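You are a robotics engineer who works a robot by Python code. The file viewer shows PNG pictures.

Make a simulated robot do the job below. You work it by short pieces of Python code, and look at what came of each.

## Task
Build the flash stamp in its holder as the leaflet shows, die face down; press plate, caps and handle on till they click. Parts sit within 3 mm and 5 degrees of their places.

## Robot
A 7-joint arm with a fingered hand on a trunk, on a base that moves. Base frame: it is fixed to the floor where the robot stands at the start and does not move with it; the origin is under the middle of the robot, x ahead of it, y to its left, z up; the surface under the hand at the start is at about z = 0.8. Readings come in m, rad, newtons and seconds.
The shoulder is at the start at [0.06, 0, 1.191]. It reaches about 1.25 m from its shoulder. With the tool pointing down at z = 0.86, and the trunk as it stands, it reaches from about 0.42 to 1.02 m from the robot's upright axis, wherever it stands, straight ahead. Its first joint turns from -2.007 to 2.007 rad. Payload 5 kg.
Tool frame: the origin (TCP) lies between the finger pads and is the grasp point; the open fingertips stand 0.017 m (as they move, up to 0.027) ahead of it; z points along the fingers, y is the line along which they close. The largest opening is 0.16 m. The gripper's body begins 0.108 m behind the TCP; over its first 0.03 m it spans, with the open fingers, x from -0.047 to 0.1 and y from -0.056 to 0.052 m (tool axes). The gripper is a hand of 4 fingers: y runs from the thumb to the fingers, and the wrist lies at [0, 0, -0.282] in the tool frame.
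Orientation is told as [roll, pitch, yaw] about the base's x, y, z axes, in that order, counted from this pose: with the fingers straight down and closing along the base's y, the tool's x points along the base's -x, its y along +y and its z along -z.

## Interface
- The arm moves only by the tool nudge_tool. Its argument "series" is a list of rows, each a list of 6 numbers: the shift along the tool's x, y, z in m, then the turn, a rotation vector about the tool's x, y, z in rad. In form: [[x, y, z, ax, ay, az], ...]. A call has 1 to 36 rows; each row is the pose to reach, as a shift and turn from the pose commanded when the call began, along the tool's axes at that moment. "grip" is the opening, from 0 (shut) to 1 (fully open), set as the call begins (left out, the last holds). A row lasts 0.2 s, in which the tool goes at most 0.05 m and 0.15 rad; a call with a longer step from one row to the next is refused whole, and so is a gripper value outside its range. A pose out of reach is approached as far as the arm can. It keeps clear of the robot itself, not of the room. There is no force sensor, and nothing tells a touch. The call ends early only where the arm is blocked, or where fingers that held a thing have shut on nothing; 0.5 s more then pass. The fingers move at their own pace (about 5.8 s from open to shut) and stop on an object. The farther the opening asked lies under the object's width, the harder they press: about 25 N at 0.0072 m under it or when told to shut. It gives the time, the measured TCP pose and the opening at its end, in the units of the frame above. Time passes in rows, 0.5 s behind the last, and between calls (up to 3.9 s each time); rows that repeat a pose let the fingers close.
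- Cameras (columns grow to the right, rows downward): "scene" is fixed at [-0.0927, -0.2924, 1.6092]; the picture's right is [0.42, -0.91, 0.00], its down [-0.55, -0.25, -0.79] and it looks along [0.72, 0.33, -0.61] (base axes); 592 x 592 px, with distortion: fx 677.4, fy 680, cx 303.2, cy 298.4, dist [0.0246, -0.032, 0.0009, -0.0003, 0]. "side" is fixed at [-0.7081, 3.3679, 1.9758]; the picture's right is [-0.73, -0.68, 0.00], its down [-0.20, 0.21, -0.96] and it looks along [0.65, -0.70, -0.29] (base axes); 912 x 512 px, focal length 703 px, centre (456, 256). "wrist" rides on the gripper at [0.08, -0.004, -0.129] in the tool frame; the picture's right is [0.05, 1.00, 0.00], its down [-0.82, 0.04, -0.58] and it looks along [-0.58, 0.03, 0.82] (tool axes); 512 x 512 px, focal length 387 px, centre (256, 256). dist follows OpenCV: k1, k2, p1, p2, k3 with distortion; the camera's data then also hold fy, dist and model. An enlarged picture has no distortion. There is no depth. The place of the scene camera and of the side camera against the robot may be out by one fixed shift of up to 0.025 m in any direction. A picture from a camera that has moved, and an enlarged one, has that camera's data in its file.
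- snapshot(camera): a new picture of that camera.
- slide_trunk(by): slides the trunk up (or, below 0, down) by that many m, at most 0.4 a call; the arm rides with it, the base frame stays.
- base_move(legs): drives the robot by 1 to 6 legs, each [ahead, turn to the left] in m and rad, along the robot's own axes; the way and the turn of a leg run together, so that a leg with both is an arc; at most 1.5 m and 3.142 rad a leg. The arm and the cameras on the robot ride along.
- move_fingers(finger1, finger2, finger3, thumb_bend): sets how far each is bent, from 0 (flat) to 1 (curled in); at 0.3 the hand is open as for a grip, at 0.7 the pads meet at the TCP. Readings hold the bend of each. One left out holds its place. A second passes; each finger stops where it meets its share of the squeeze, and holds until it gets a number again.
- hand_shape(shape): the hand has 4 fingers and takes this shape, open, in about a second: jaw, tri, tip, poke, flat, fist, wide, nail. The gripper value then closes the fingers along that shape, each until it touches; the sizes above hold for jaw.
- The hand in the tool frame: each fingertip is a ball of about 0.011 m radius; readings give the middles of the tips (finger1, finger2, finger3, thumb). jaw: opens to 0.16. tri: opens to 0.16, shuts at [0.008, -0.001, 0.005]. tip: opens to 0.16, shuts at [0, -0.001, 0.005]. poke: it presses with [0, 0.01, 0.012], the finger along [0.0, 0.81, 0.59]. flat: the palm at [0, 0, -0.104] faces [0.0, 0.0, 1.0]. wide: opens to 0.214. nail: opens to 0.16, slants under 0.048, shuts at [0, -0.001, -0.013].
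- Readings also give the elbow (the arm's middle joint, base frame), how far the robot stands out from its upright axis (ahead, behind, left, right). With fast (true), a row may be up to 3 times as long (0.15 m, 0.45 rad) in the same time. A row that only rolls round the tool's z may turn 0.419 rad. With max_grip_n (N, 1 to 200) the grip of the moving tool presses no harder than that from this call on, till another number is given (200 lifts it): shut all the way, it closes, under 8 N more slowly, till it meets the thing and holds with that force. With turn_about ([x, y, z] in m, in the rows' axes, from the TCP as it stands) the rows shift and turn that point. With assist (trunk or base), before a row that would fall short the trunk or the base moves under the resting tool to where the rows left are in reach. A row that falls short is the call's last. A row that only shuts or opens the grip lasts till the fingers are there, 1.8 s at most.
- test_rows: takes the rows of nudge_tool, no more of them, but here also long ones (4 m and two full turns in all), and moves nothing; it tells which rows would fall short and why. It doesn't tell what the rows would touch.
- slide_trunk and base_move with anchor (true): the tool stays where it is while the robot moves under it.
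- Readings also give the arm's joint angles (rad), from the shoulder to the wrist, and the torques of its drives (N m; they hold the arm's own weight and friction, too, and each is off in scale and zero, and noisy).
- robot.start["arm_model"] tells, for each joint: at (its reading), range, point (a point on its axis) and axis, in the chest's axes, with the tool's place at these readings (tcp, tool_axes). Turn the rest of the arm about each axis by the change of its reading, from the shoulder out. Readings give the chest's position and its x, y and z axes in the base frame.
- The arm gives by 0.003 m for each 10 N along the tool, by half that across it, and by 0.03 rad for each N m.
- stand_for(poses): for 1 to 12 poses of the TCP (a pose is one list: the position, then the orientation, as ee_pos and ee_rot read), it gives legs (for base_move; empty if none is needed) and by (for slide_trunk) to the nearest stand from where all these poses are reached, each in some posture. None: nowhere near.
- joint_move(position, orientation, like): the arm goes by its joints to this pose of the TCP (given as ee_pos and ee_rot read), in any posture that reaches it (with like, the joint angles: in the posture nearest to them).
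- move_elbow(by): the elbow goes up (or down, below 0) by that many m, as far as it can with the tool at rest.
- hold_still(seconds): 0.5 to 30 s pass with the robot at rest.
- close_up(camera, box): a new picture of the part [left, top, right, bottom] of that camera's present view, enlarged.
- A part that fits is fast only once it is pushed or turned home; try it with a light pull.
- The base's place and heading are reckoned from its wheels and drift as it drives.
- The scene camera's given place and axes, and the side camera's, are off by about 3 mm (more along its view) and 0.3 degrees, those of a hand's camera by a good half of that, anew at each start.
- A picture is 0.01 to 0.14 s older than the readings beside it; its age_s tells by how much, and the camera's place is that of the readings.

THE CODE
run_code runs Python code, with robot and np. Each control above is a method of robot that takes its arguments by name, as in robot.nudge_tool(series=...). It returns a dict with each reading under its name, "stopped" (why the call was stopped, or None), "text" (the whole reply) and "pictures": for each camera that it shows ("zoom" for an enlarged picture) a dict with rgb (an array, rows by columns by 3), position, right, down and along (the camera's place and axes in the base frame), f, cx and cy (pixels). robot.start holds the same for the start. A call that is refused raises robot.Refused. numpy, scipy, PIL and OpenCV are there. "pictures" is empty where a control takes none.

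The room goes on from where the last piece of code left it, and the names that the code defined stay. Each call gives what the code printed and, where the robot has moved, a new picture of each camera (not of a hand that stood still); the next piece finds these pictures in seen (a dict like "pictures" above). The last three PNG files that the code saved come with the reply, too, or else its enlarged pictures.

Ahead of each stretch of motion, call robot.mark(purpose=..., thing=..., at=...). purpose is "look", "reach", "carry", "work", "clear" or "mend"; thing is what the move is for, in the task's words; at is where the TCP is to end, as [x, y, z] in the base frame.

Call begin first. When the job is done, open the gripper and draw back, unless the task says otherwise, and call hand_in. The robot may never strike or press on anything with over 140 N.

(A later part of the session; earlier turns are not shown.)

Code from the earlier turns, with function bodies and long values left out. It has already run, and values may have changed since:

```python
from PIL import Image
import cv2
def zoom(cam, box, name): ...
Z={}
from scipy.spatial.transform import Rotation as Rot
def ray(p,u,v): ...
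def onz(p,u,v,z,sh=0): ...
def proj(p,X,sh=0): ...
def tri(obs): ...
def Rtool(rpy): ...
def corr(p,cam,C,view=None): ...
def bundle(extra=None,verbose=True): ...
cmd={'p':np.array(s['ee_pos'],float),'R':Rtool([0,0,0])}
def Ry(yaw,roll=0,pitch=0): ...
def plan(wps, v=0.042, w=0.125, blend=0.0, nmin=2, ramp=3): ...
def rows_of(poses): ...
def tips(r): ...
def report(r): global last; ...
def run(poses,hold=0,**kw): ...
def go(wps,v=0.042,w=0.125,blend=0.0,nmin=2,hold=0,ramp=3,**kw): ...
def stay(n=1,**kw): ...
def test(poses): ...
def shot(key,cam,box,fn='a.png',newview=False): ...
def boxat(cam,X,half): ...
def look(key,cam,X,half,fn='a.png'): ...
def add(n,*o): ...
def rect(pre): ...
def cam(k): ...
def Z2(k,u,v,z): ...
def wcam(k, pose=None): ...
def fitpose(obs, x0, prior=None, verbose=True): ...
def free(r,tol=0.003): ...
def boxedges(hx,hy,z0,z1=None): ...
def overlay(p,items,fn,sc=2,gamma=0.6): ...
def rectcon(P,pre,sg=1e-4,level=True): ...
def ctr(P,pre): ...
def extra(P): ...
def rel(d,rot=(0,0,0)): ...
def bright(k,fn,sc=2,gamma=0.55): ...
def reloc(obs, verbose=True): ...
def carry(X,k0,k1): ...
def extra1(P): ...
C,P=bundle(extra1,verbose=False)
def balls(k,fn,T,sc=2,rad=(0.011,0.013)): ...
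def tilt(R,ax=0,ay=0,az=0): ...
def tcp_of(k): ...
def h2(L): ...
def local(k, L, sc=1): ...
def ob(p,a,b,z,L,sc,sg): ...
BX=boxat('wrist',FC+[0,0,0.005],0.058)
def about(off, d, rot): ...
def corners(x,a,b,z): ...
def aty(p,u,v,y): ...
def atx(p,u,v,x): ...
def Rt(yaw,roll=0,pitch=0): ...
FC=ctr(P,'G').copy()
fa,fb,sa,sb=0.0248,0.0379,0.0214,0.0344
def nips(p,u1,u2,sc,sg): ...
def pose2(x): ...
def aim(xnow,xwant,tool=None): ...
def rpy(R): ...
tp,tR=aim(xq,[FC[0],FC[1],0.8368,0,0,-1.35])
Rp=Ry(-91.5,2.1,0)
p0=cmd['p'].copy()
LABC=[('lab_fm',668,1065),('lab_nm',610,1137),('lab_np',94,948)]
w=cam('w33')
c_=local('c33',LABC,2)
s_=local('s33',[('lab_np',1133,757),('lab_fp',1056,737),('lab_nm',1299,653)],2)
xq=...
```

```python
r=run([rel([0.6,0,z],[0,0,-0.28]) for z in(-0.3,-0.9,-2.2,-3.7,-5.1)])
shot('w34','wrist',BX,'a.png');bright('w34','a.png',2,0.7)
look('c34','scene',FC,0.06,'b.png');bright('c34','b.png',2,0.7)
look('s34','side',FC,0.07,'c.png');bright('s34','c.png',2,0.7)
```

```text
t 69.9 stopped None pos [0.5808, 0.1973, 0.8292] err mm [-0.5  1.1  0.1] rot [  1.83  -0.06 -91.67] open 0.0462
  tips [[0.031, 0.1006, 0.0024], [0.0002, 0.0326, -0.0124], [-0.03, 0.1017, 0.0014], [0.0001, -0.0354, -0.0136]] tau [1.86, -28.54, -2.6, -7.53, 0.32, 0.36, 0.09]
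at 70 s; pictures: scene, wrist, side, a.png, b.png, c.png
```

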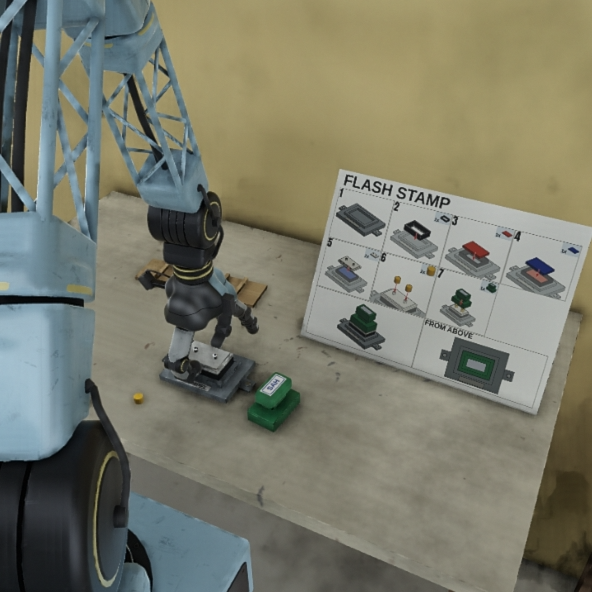

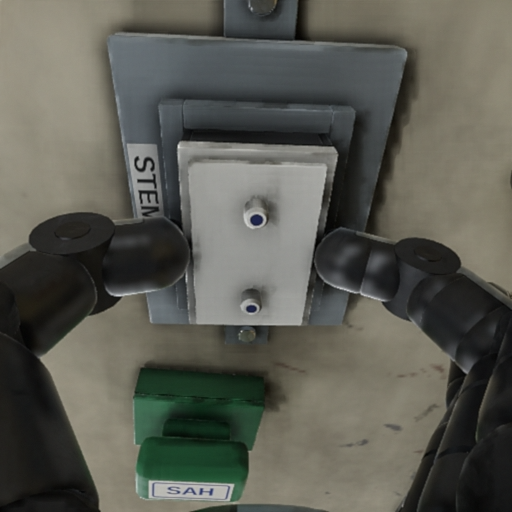

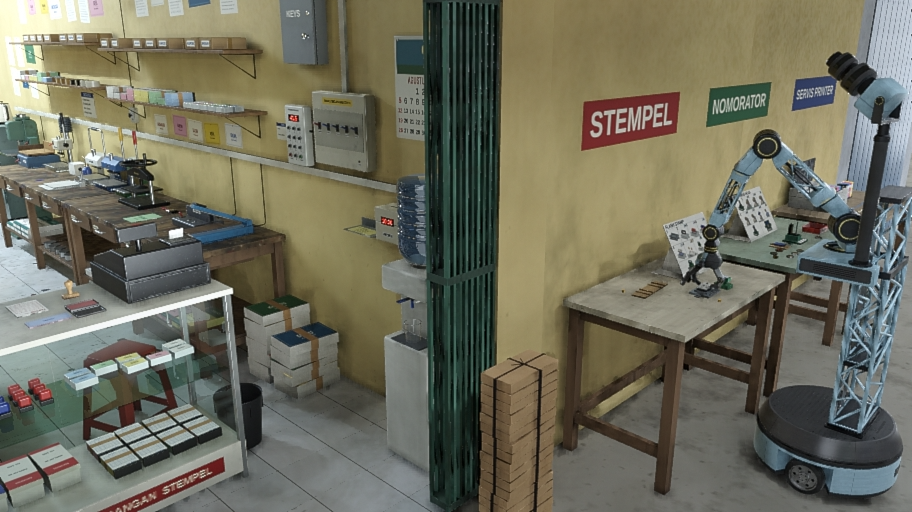

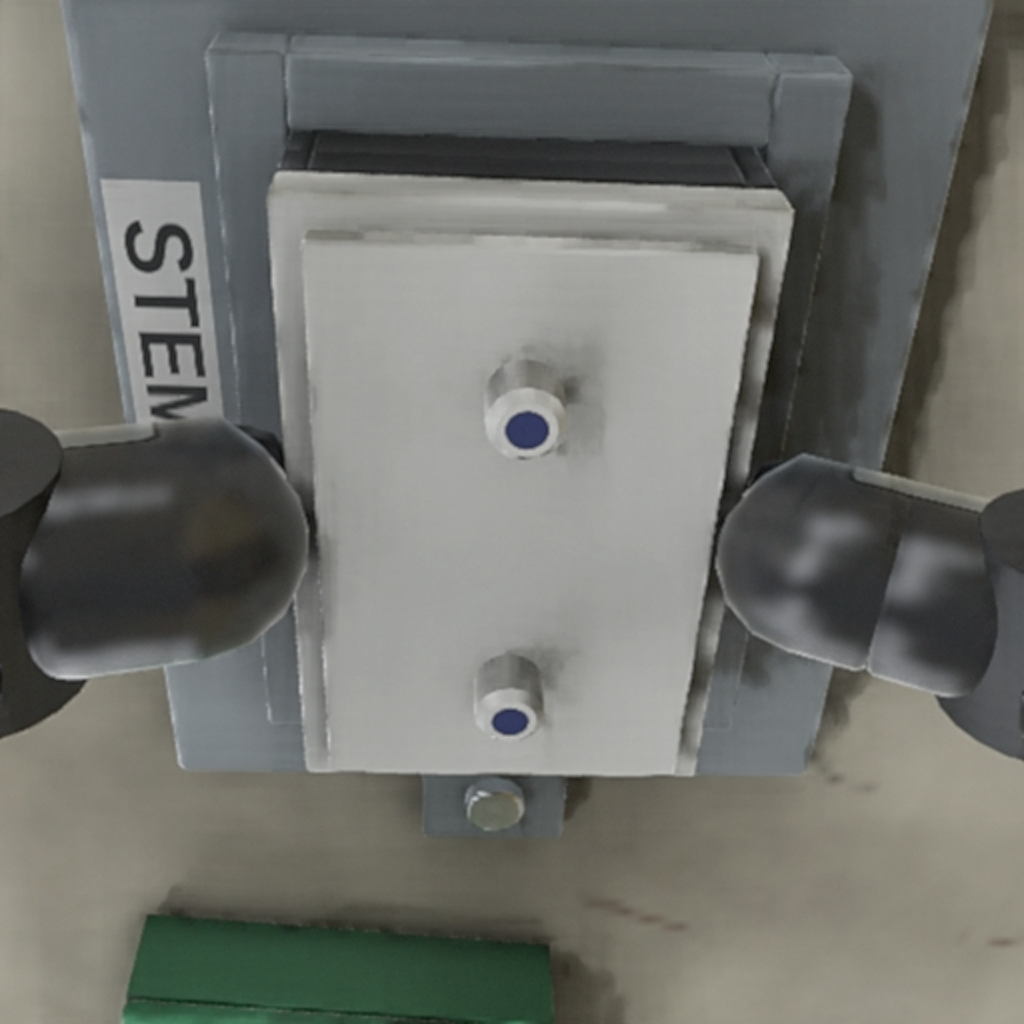

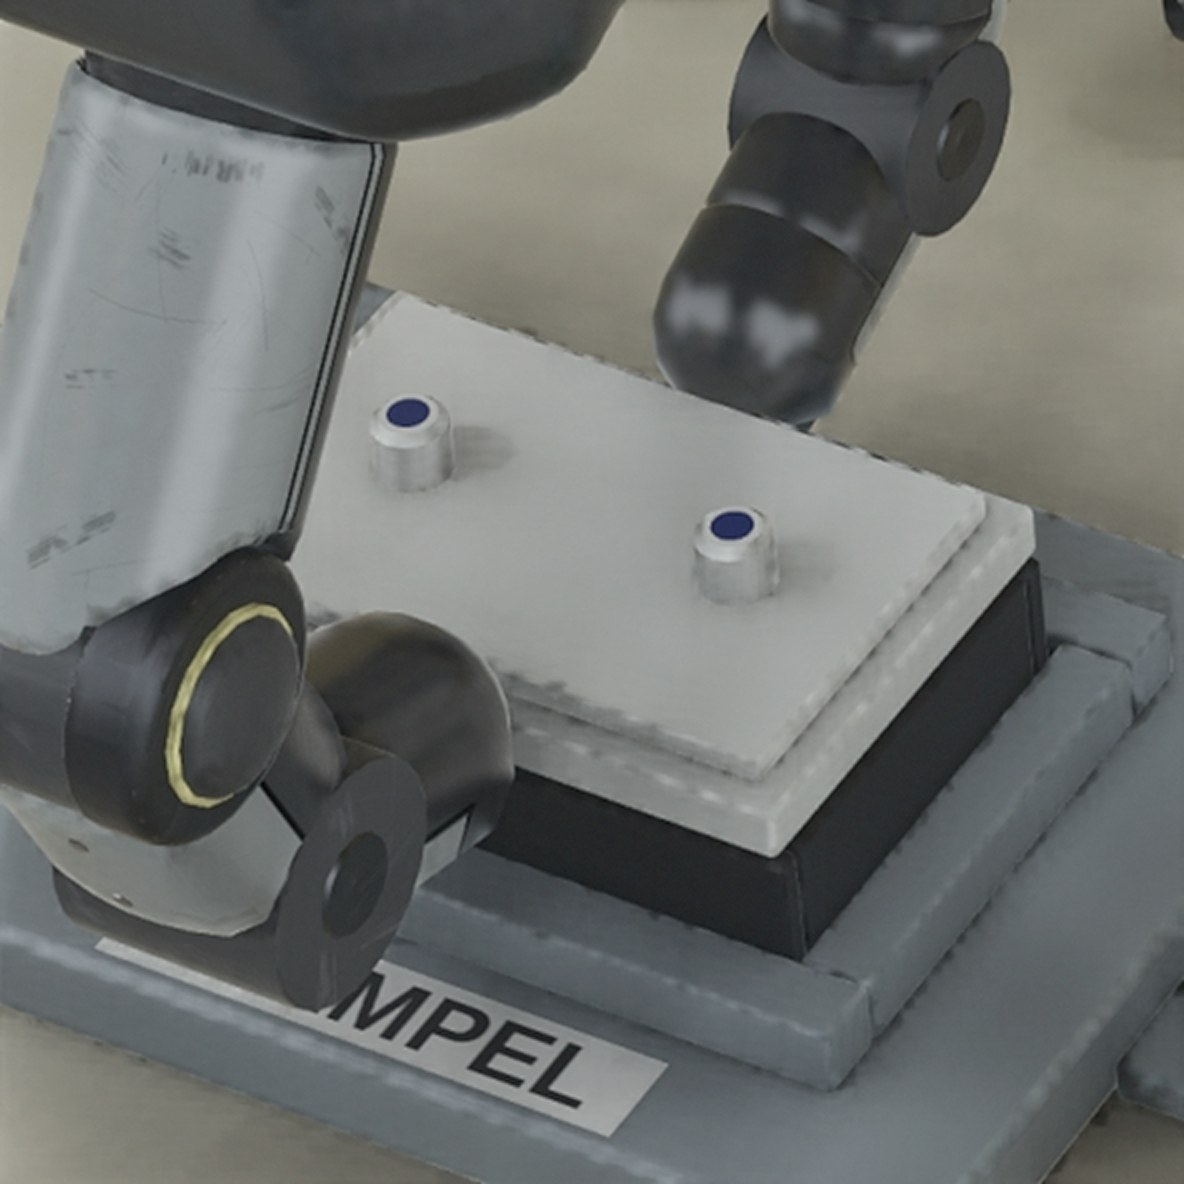

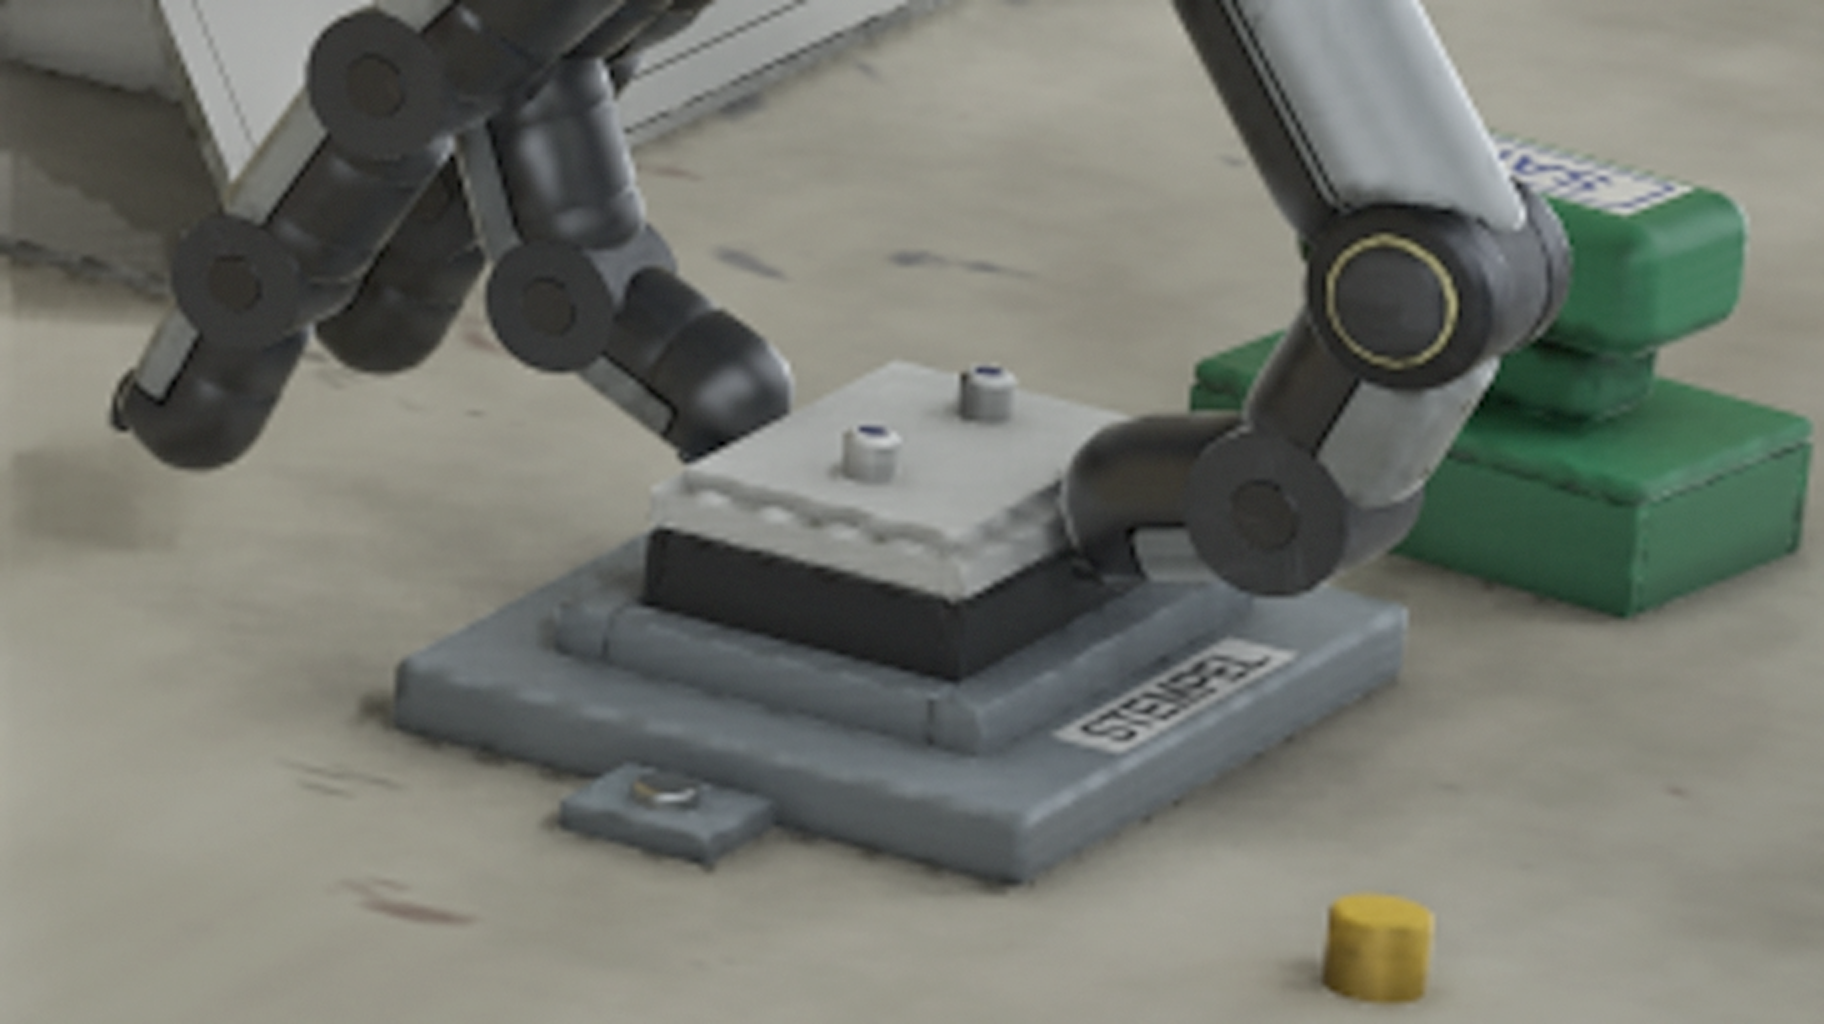

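```python
reloc(h2([('w34','lab_np',101,178),('w34','lab_fp',199,182),('w34','in_np',289,129),('w34','in_fp',767,147),('w34','boltR',493,809),('w34','hdb_np',147,915)]))
def dots(k):
    # centres of the dark blue bores of the two ports
    im=Z[k]['rgb'].astype(int);m=((im[...,2]-im[...,0]>22)&(im[...,0]<70)).astype(np.uint8)
    n,lab,st,ce=cv2.connectedComponentsWithStats(m);i=np.argsort(-st[1:,4])[:2]+1
    return [(ce[j]+0.5).round(1) for j in i]
print(dots('w33'),dots('c33'),dots('w34'),dots('c34'))
def nipfit(kw,kc):
    dw=sorted(dots(kw),key=lambda x:x[1]);dc=sorted(dots(kc),key=lambda x:x[0]);c_=cam(kc);c_['cx']-=0.5
    return [tri([ray(cam(kw),*a),ray(c_,*b)])[0] for a,b in zip(dw,dc)]
print(nipfit('w33','c33'));print(nipfit('w34','c34'))
```

```text
reloc [ 0.0012 -0.0001 -0.0005  0.0001 -0.0008 -0.0013] [-0.   0.   0.2 -0.5  0.8  0.8 -0.9 -0.3  3.2  1.1 -2.5 -1. ]
[array([263.7, 213.6]), array([255.2, 359.3])] [array([367. , 253.4]), array([203.8, 198.1])] [array([263.6, 215.3]), array([255.1, 361. ])] [array([366. , 262.9]), array([204. , 206.5])]
[array([0.5791, 0.2153, 0.8524]), array([0.5784, 0.1774, 0.8523])]
[array([0.5798, 0.2158, 0.8495]), array([0.5788, 0.1779, 0.8495])]
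at 70 s; pictures: none, as the robot has not moved
```

```python
robot.mark(purpose='work',thing='plate',at=[0.5803,0.1962,0.836])
r=run([rel([0,0,0]),rel([0,0,0.5]),rel([0,0,4]),rel([0,0,11]),rel([0,0,18])],grip=0.34)
Rpr=Ry(-91.5,0.5,0)
pl=plan([([0.5805,0.1962,0.848],Rpr)],v=0.01,nmin=5)
sv=dict(cmd);cmd['p'],cmd['R']=pl[-1]
pl+=plan([([0.5805,0.1962,0.8425],Rpr)],v=0.003,ramp=1);cmd.update(sv)
r=run(pl,grip=0.08)
shot('w35','wrist',BX,'a.png');bright('w35','a.png',1,0.7)
look('c35','scene',FC,0.06,'b.png');bright('c35','b.png',1,0.7)
look('s35','side',FC,0.07,'c.png');bright('s35','c.png',2,0.7)
```

```text
t 72.1 stopped None pos [0.5819, 0.1956, 0.8472] err mm [ 0.6 -0.6  0.1] rot [  1.83  -0.06 -91.67] open 0.0545
  tips [[0.0305, 0.1239, -0.014], [0.0002, 0.0378, -0.0074], [-0.0305, 0.1248, -0.0149], [0.0003, -0.0399, -0.0087]] tau [1.28, -27.86, -3.36, -8.48, 0.26, 0.45, 0.2]
t 74.2 stopped None pos [0.5801, 0.1961, 0.8429] err mm [-0.4 -0.1  0.4] rot [  0.8    0.06 -91.73] open 0.0134
  tips [[0.0302, 0.1239, -0.0153], [0.0, 0.0161, -0.0126], [-0.0303, 0.1233, -0.0131], [-0.0002, -0.0199, -0.0141]] tau [1.73, -29.4, -2.84, -8.0, 0.27, 0.42, 0.16]
at 74 s; pictures: scene, wrist, side, a.png, b.png, c.png
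```

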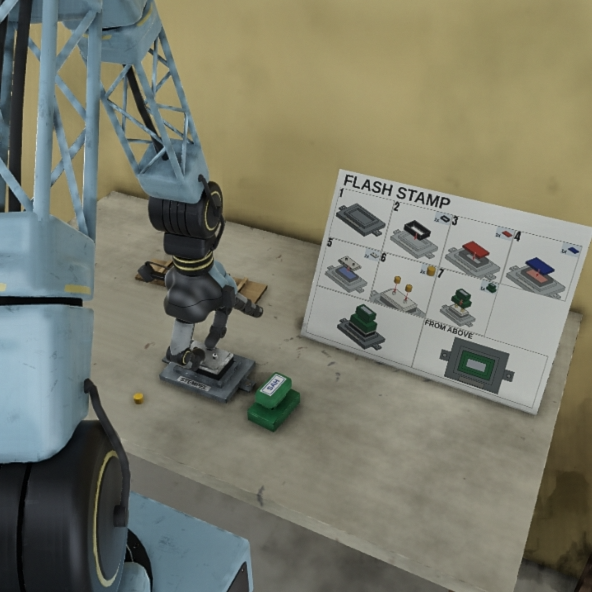

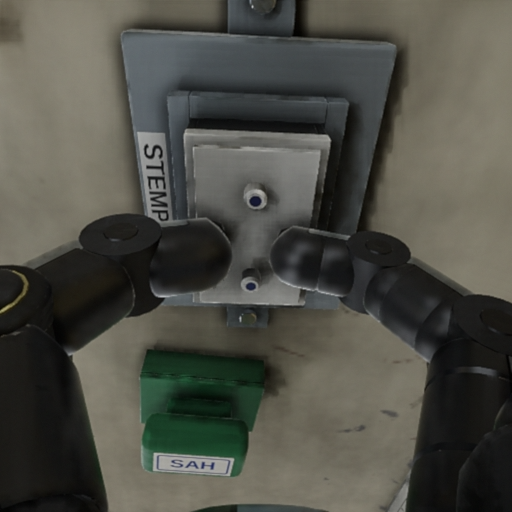

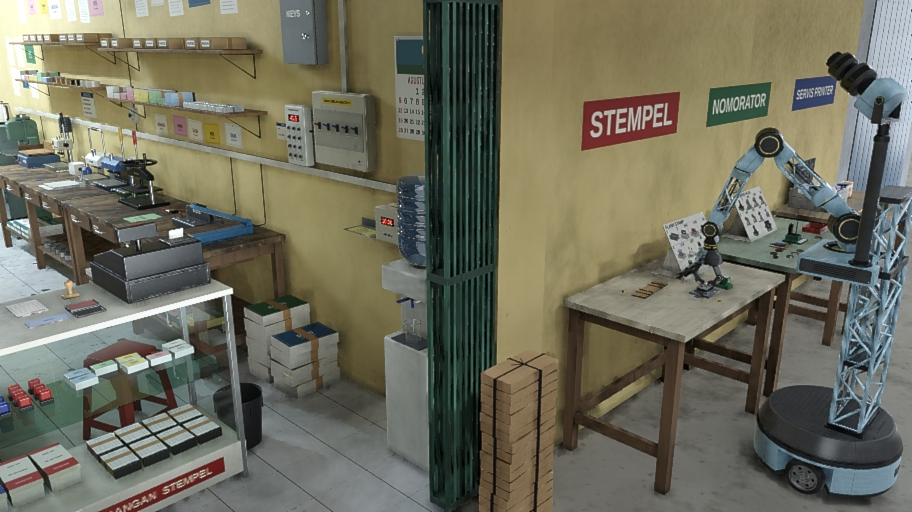

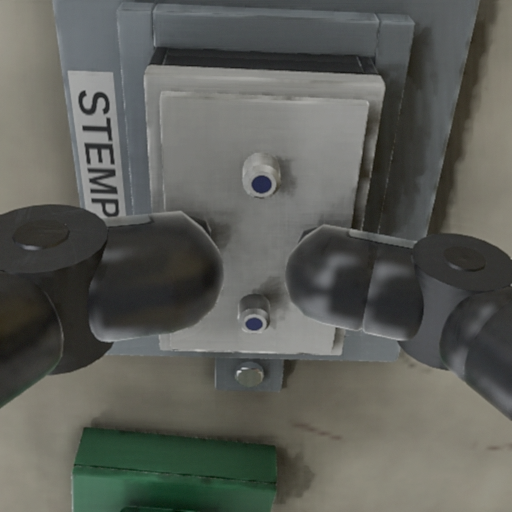

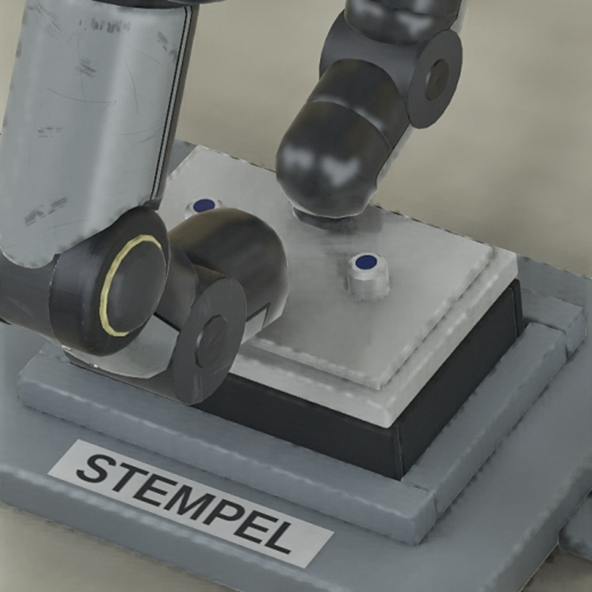

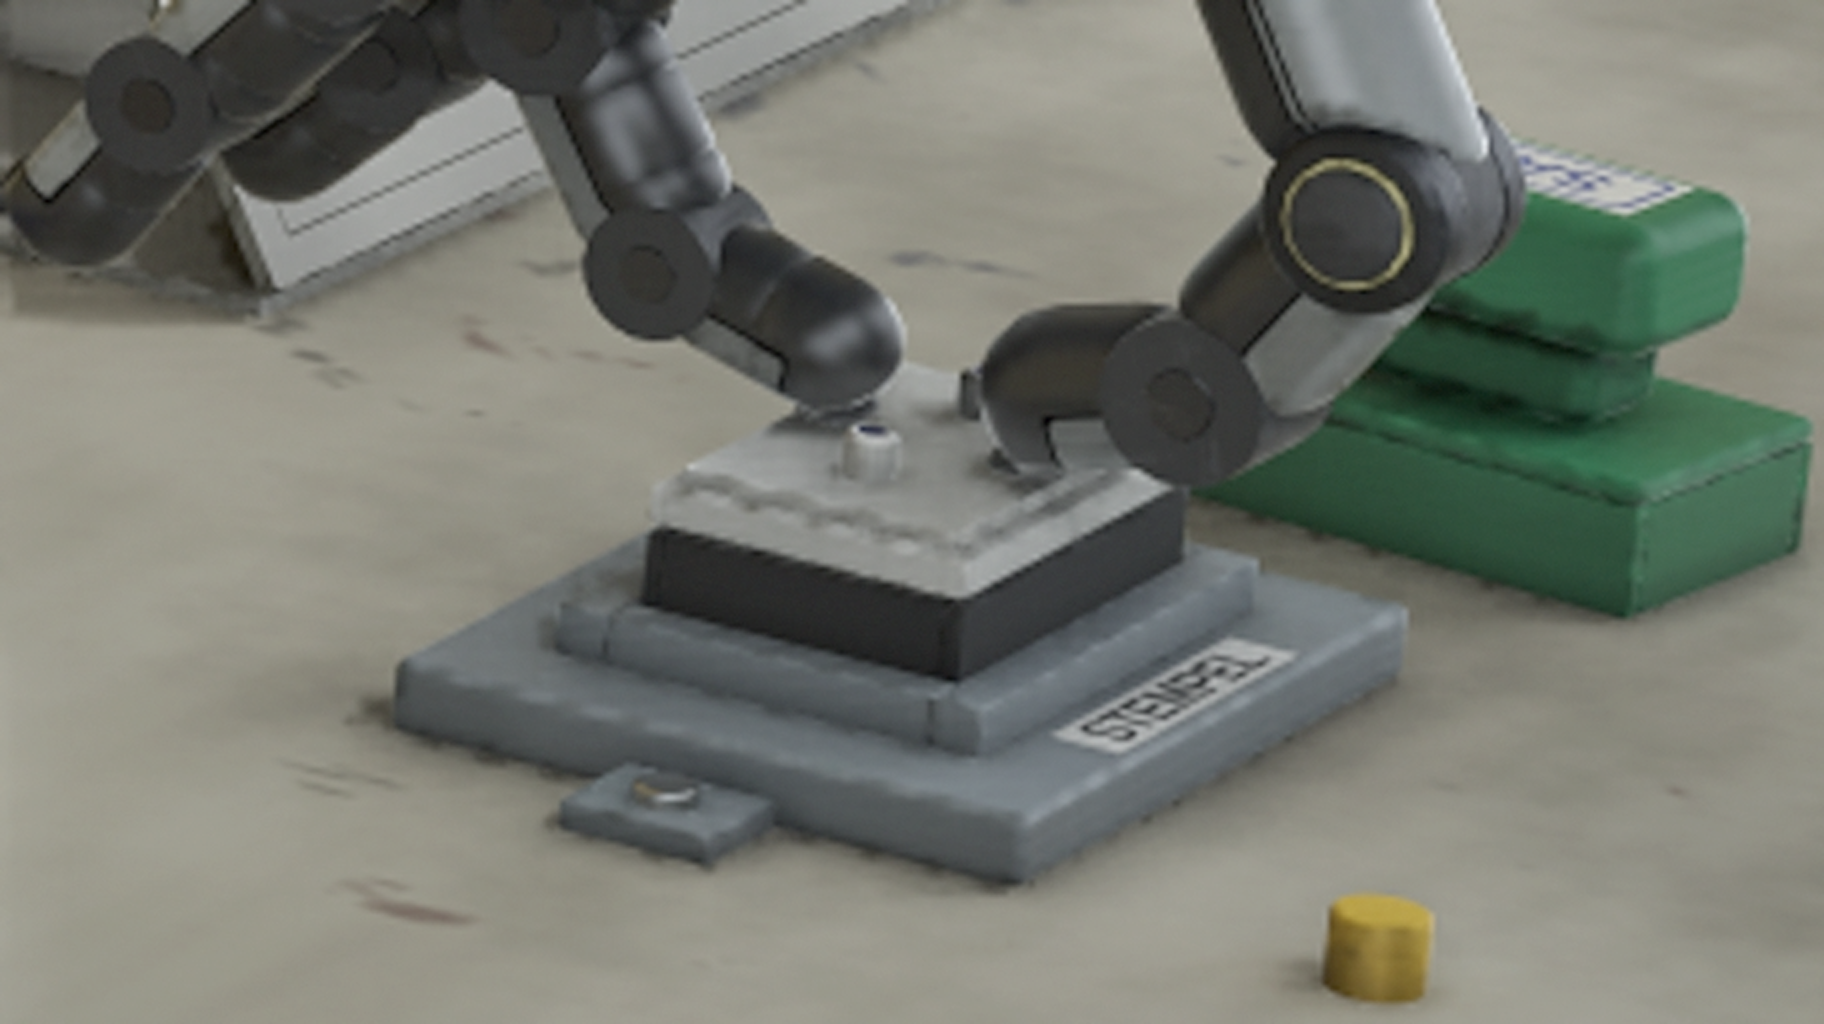

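```python
r=go([rel([1.0,0.2,-1.5]),rel([1.0,0.2,-12])],v=0.002,ramp=1)
look('c36','scene',FC,0.06,'b.png');bright('c36','b.png',2,0.7)
look('s36','side',FC,0.07,'c.png');bright('s36','c.png',2,0.7)
print(dots('c35'),dots('c36'))
```

```text
t 76.2 stopped None pos [0.5793, 0.1956, 0.8366] err mm [-2.2 -0.8  6.1] rot [  0.52   0.06 -91.67] open 0.0146
  tips [[0.0297, 0.1153, -0.0074], [0.0001, 0.0134, -0.0136], [-0.0303, 0.1183, -0.0096], [0.0008, -0.0196, -0.0162]] tau [2.35, -20.84, -2.29, -7.7, 0.41, -0.52, 0.14]
[array([366.3, 262.4]), array([204.3, 205.1])] [array([368.6, 266.8]), array([206.2, 210.9])]
at 76 s; pictures: scene, wrist, side, b.png, c.png
```

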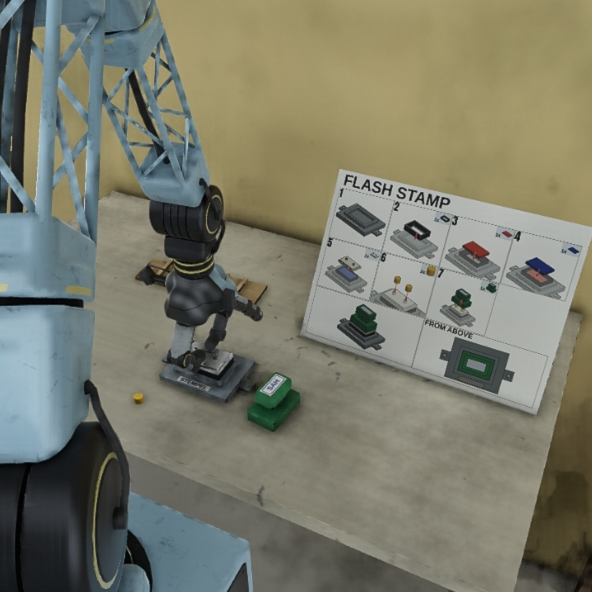

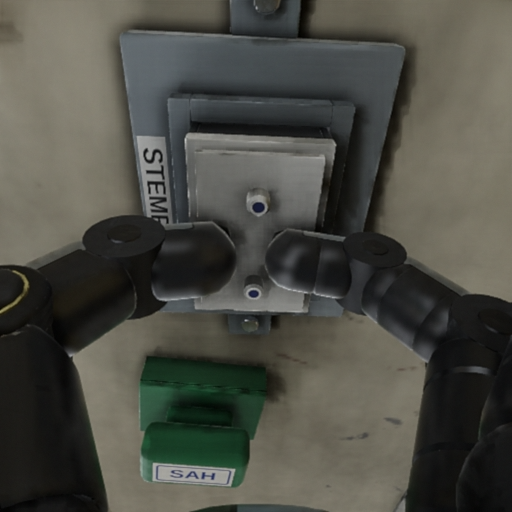

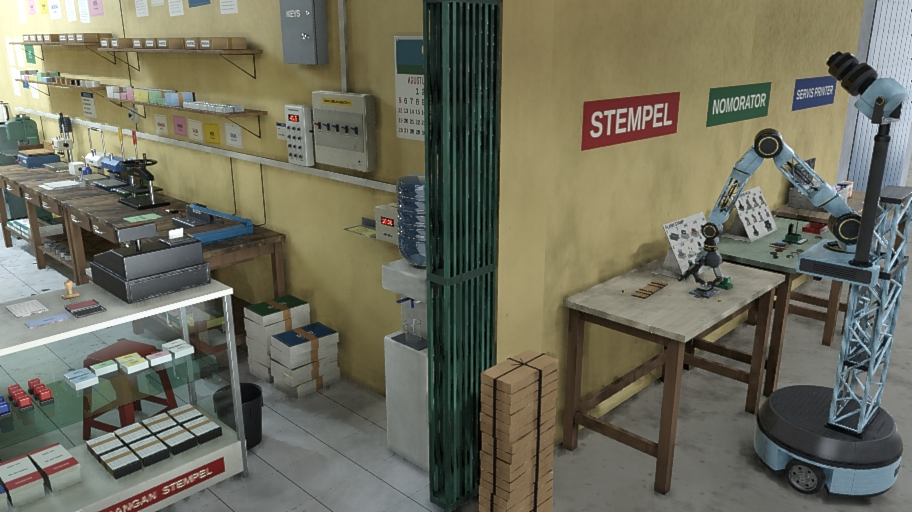

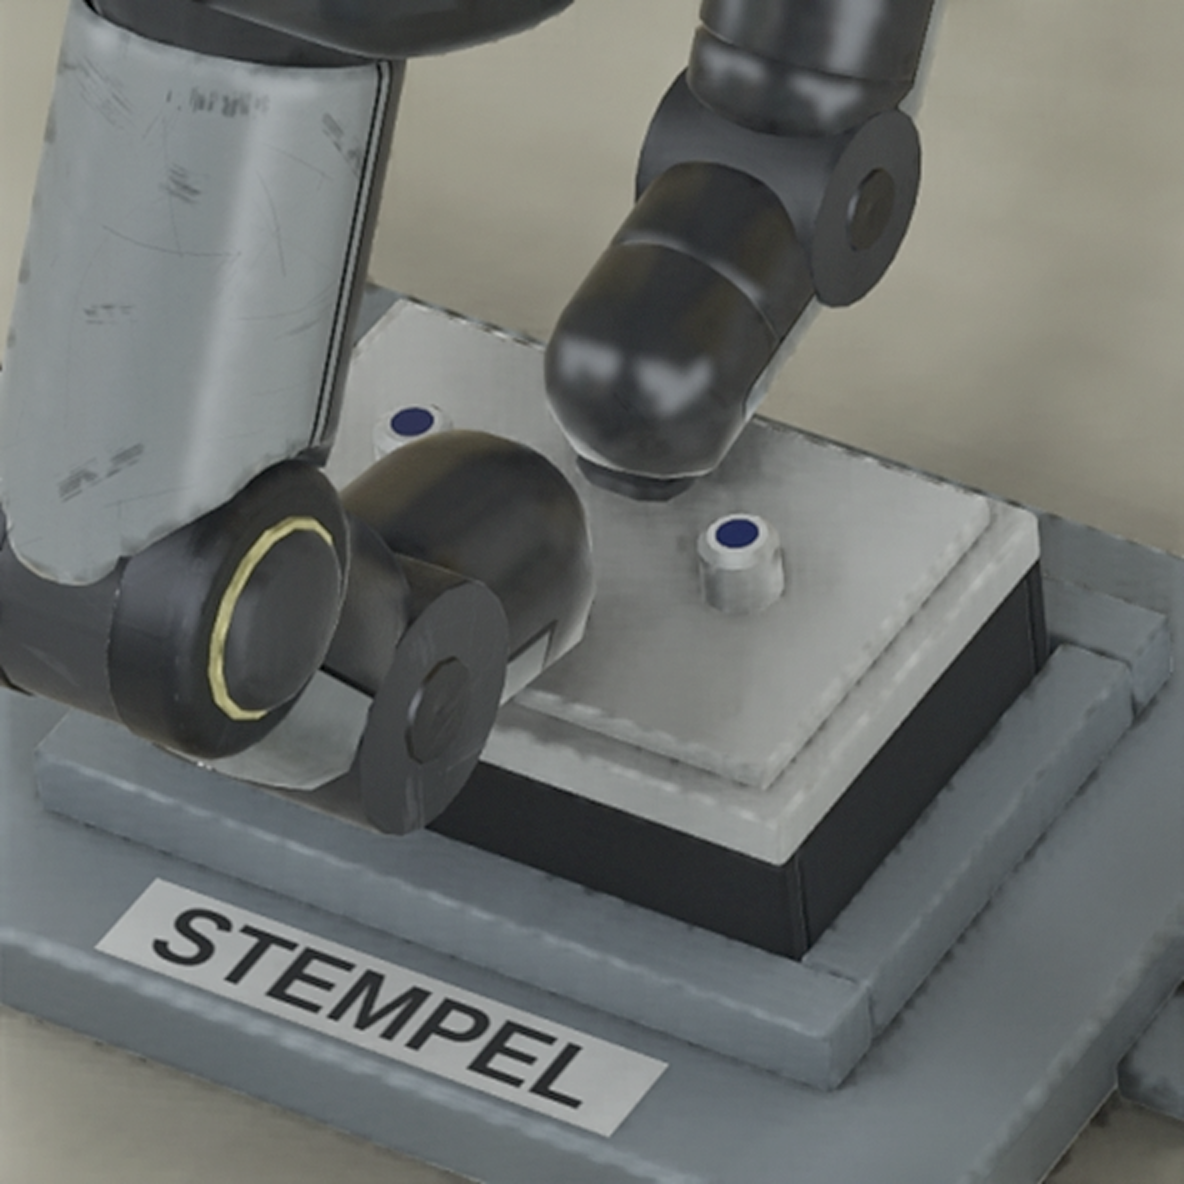

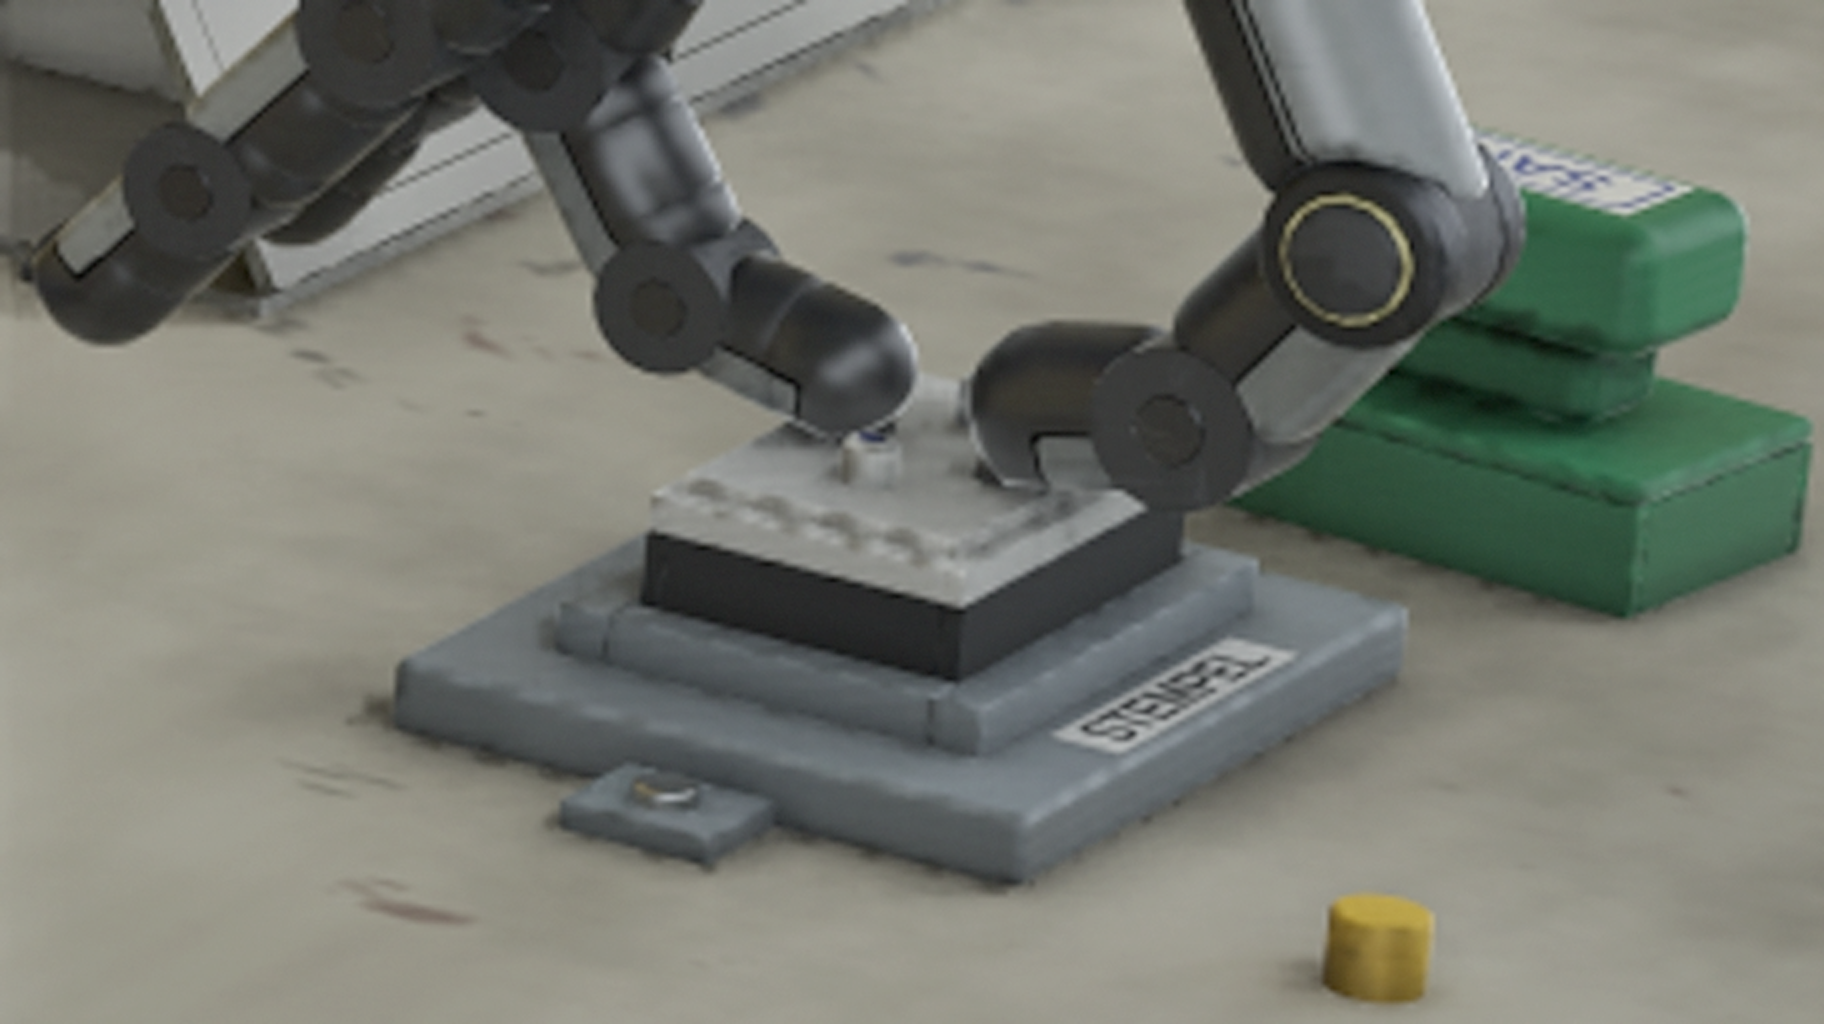

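```python
r=go([rel([0,0,-6])],v=0.002,ramp=1)
look('c37','scene',FC,0.06,'b.png')
print(dots('c36'),dots('c37'))
shot('w37','wrist',BX,'a.png');bright('w37','a.png',2,0.7)
look('c37z','scene',[0.58,0.159,0.832],0.025,'b.png');bright('c37z','b.png',1,0.6)
shot('w37z','wrist',[160,85,260,185],'c.png');bright('w37z','c.png',1,0.5)
```

```text
t 77.2 stopped None pos [0.5802, 0.1958, 0.8341] err mm [-1.3 -0.6  9.6] rot [  0.46   0.17 -91.67] open 0.0152
  tips [[0.0302, 0.101, 0.0015], [0.0, 0.014, -0.0154], [-0.0299, 0.0995, 0.001], [-0.0008, -0.0179, -0.0167]] tau [2.2, -14.99, -1.22, -6.46, 0.45, -1.0, 0.15]
[array([368.6, 266.8]), array([206.2, 210.9])] [array([368.6, 266.5]), array([206.3, 210.4])]
at 77 s; pictures: scene, wrist, side, a.png, b.png, c.png
```

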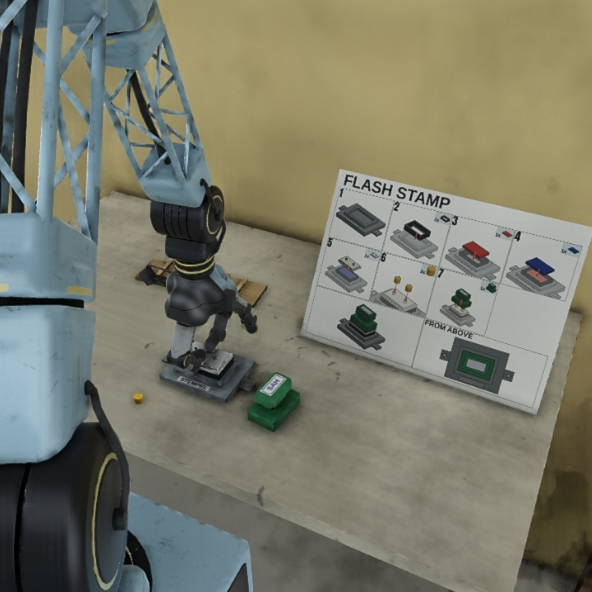

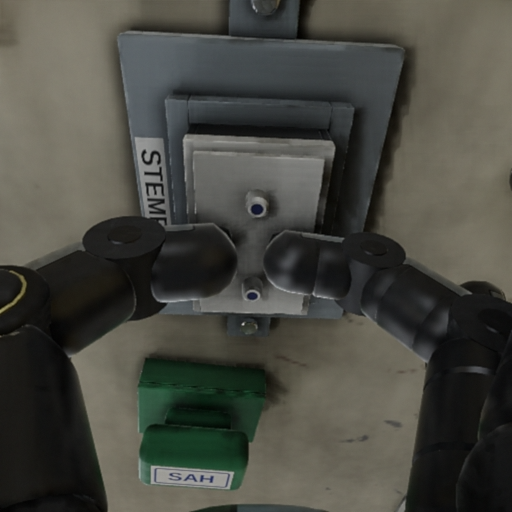

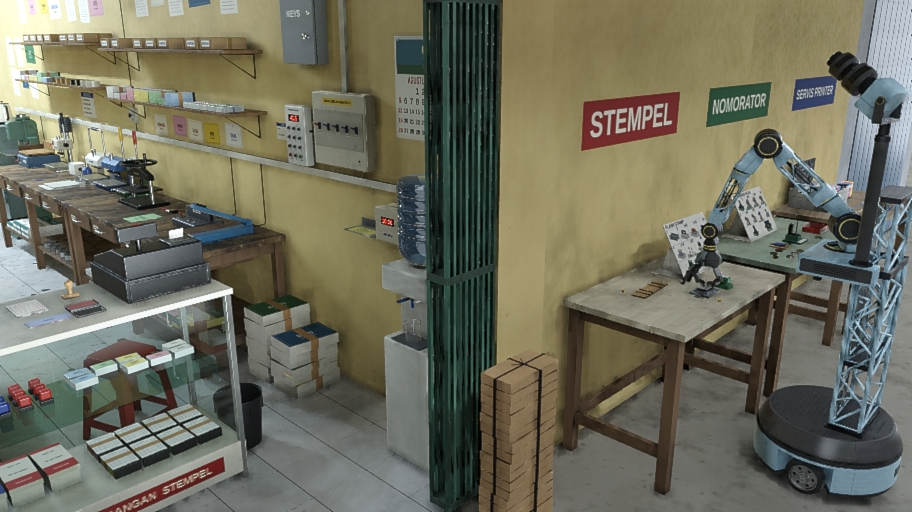

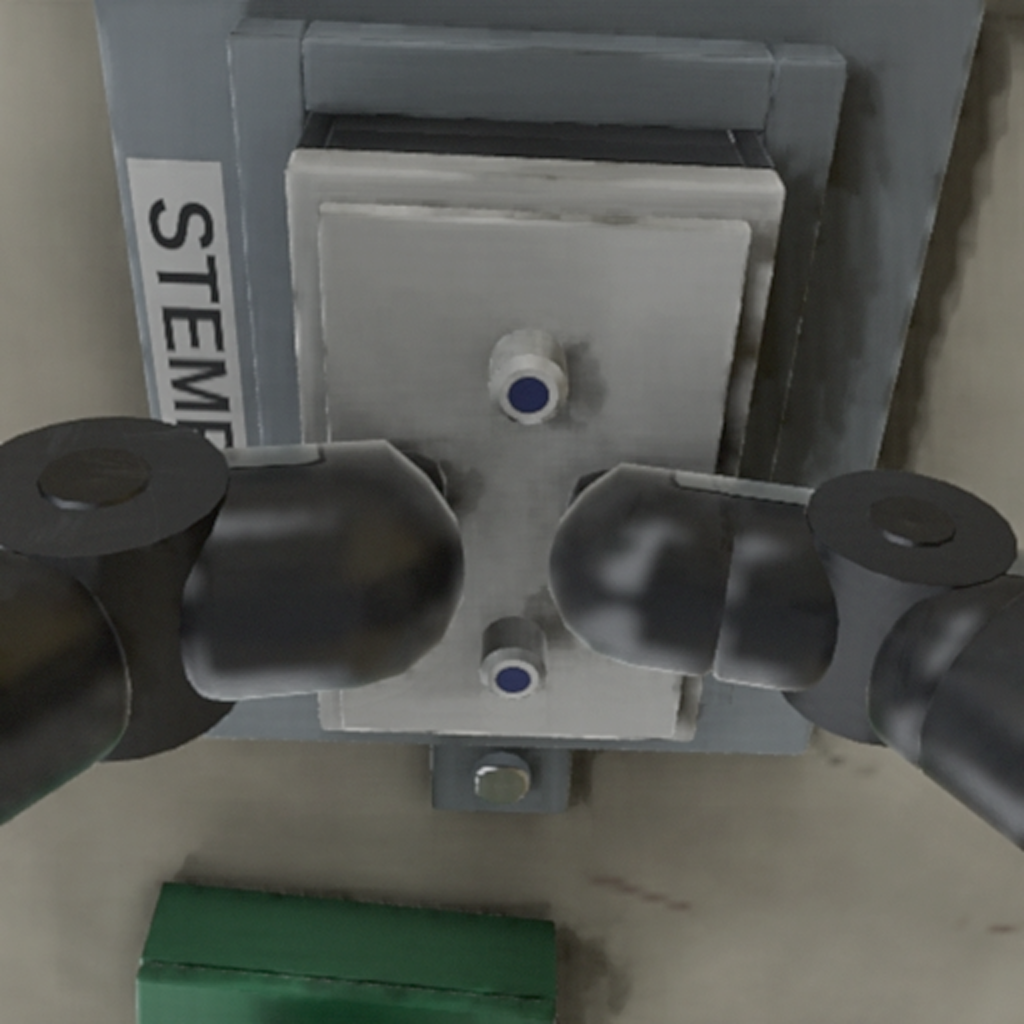

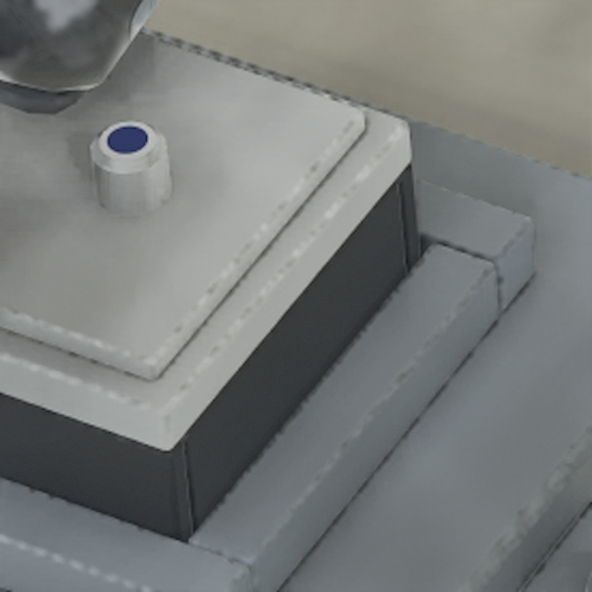

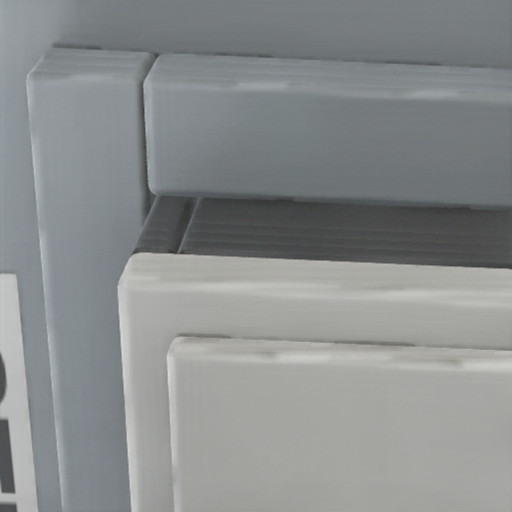

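```python
reloc(h2([('w37','lab_np',126,157),('w37','lab_fp',220,161),('w37','in_np',307,110),('w37','in_fp',765,131),('w37','boltR',501,785),('w37','rim_fp',846,63)]))
N=nipfit('w37','c37');print(N,(N[0]+N[1])/2)
def strip(keys,box,fn,sc=4,g=0.5):
    ims=[cv2.resize((255*(Z[k]['rgb'][box[1]:box[3],box[0]:box[2]]/255.)**g).astype(np.uint8),None,fx=sc,fy=sc,interpolation=cv2.INTER_CUBIC) for k in keys]
    Image.fromarray(np.hstack(ims)).save(fn)
strip(['c28','c35','c37'],[345,360,455,500],'a.png')
strip(['s25','s35','s36'],[420,260,520,360],'b.png',5)
print([ (Z[k]['cx'],Z[k]['cy'],Z[k]['f']) for k in ['c28','c35','c37','s25','s35','s36']])
```

```text
reloc [ 0.0002  0.0005 -0.      0.0004 -0.0002  0.0016] [ 0.2 -0.3 -0.1 -0.2 -0.3  0.8 -1.2  0.7  0.5 -0.   0.7 -1.3]
[array([0.5806, 0.2156, 0.8481]), array([0.5794, 0.1777, 0.8483])] [0.58   0.1967 0.8482]
[(1102.3, -203.5, 5654.4), (1102.3, -203.5, 5654.4), (1102.3, -203.5, 5654.4), (-3528.0, -240.0, 11253.7), (-3528.0, -240.0, 11253.7), (-3528.0, -240.0, 11253.7)]
at 77 s; pictures: a.png, b.png
```

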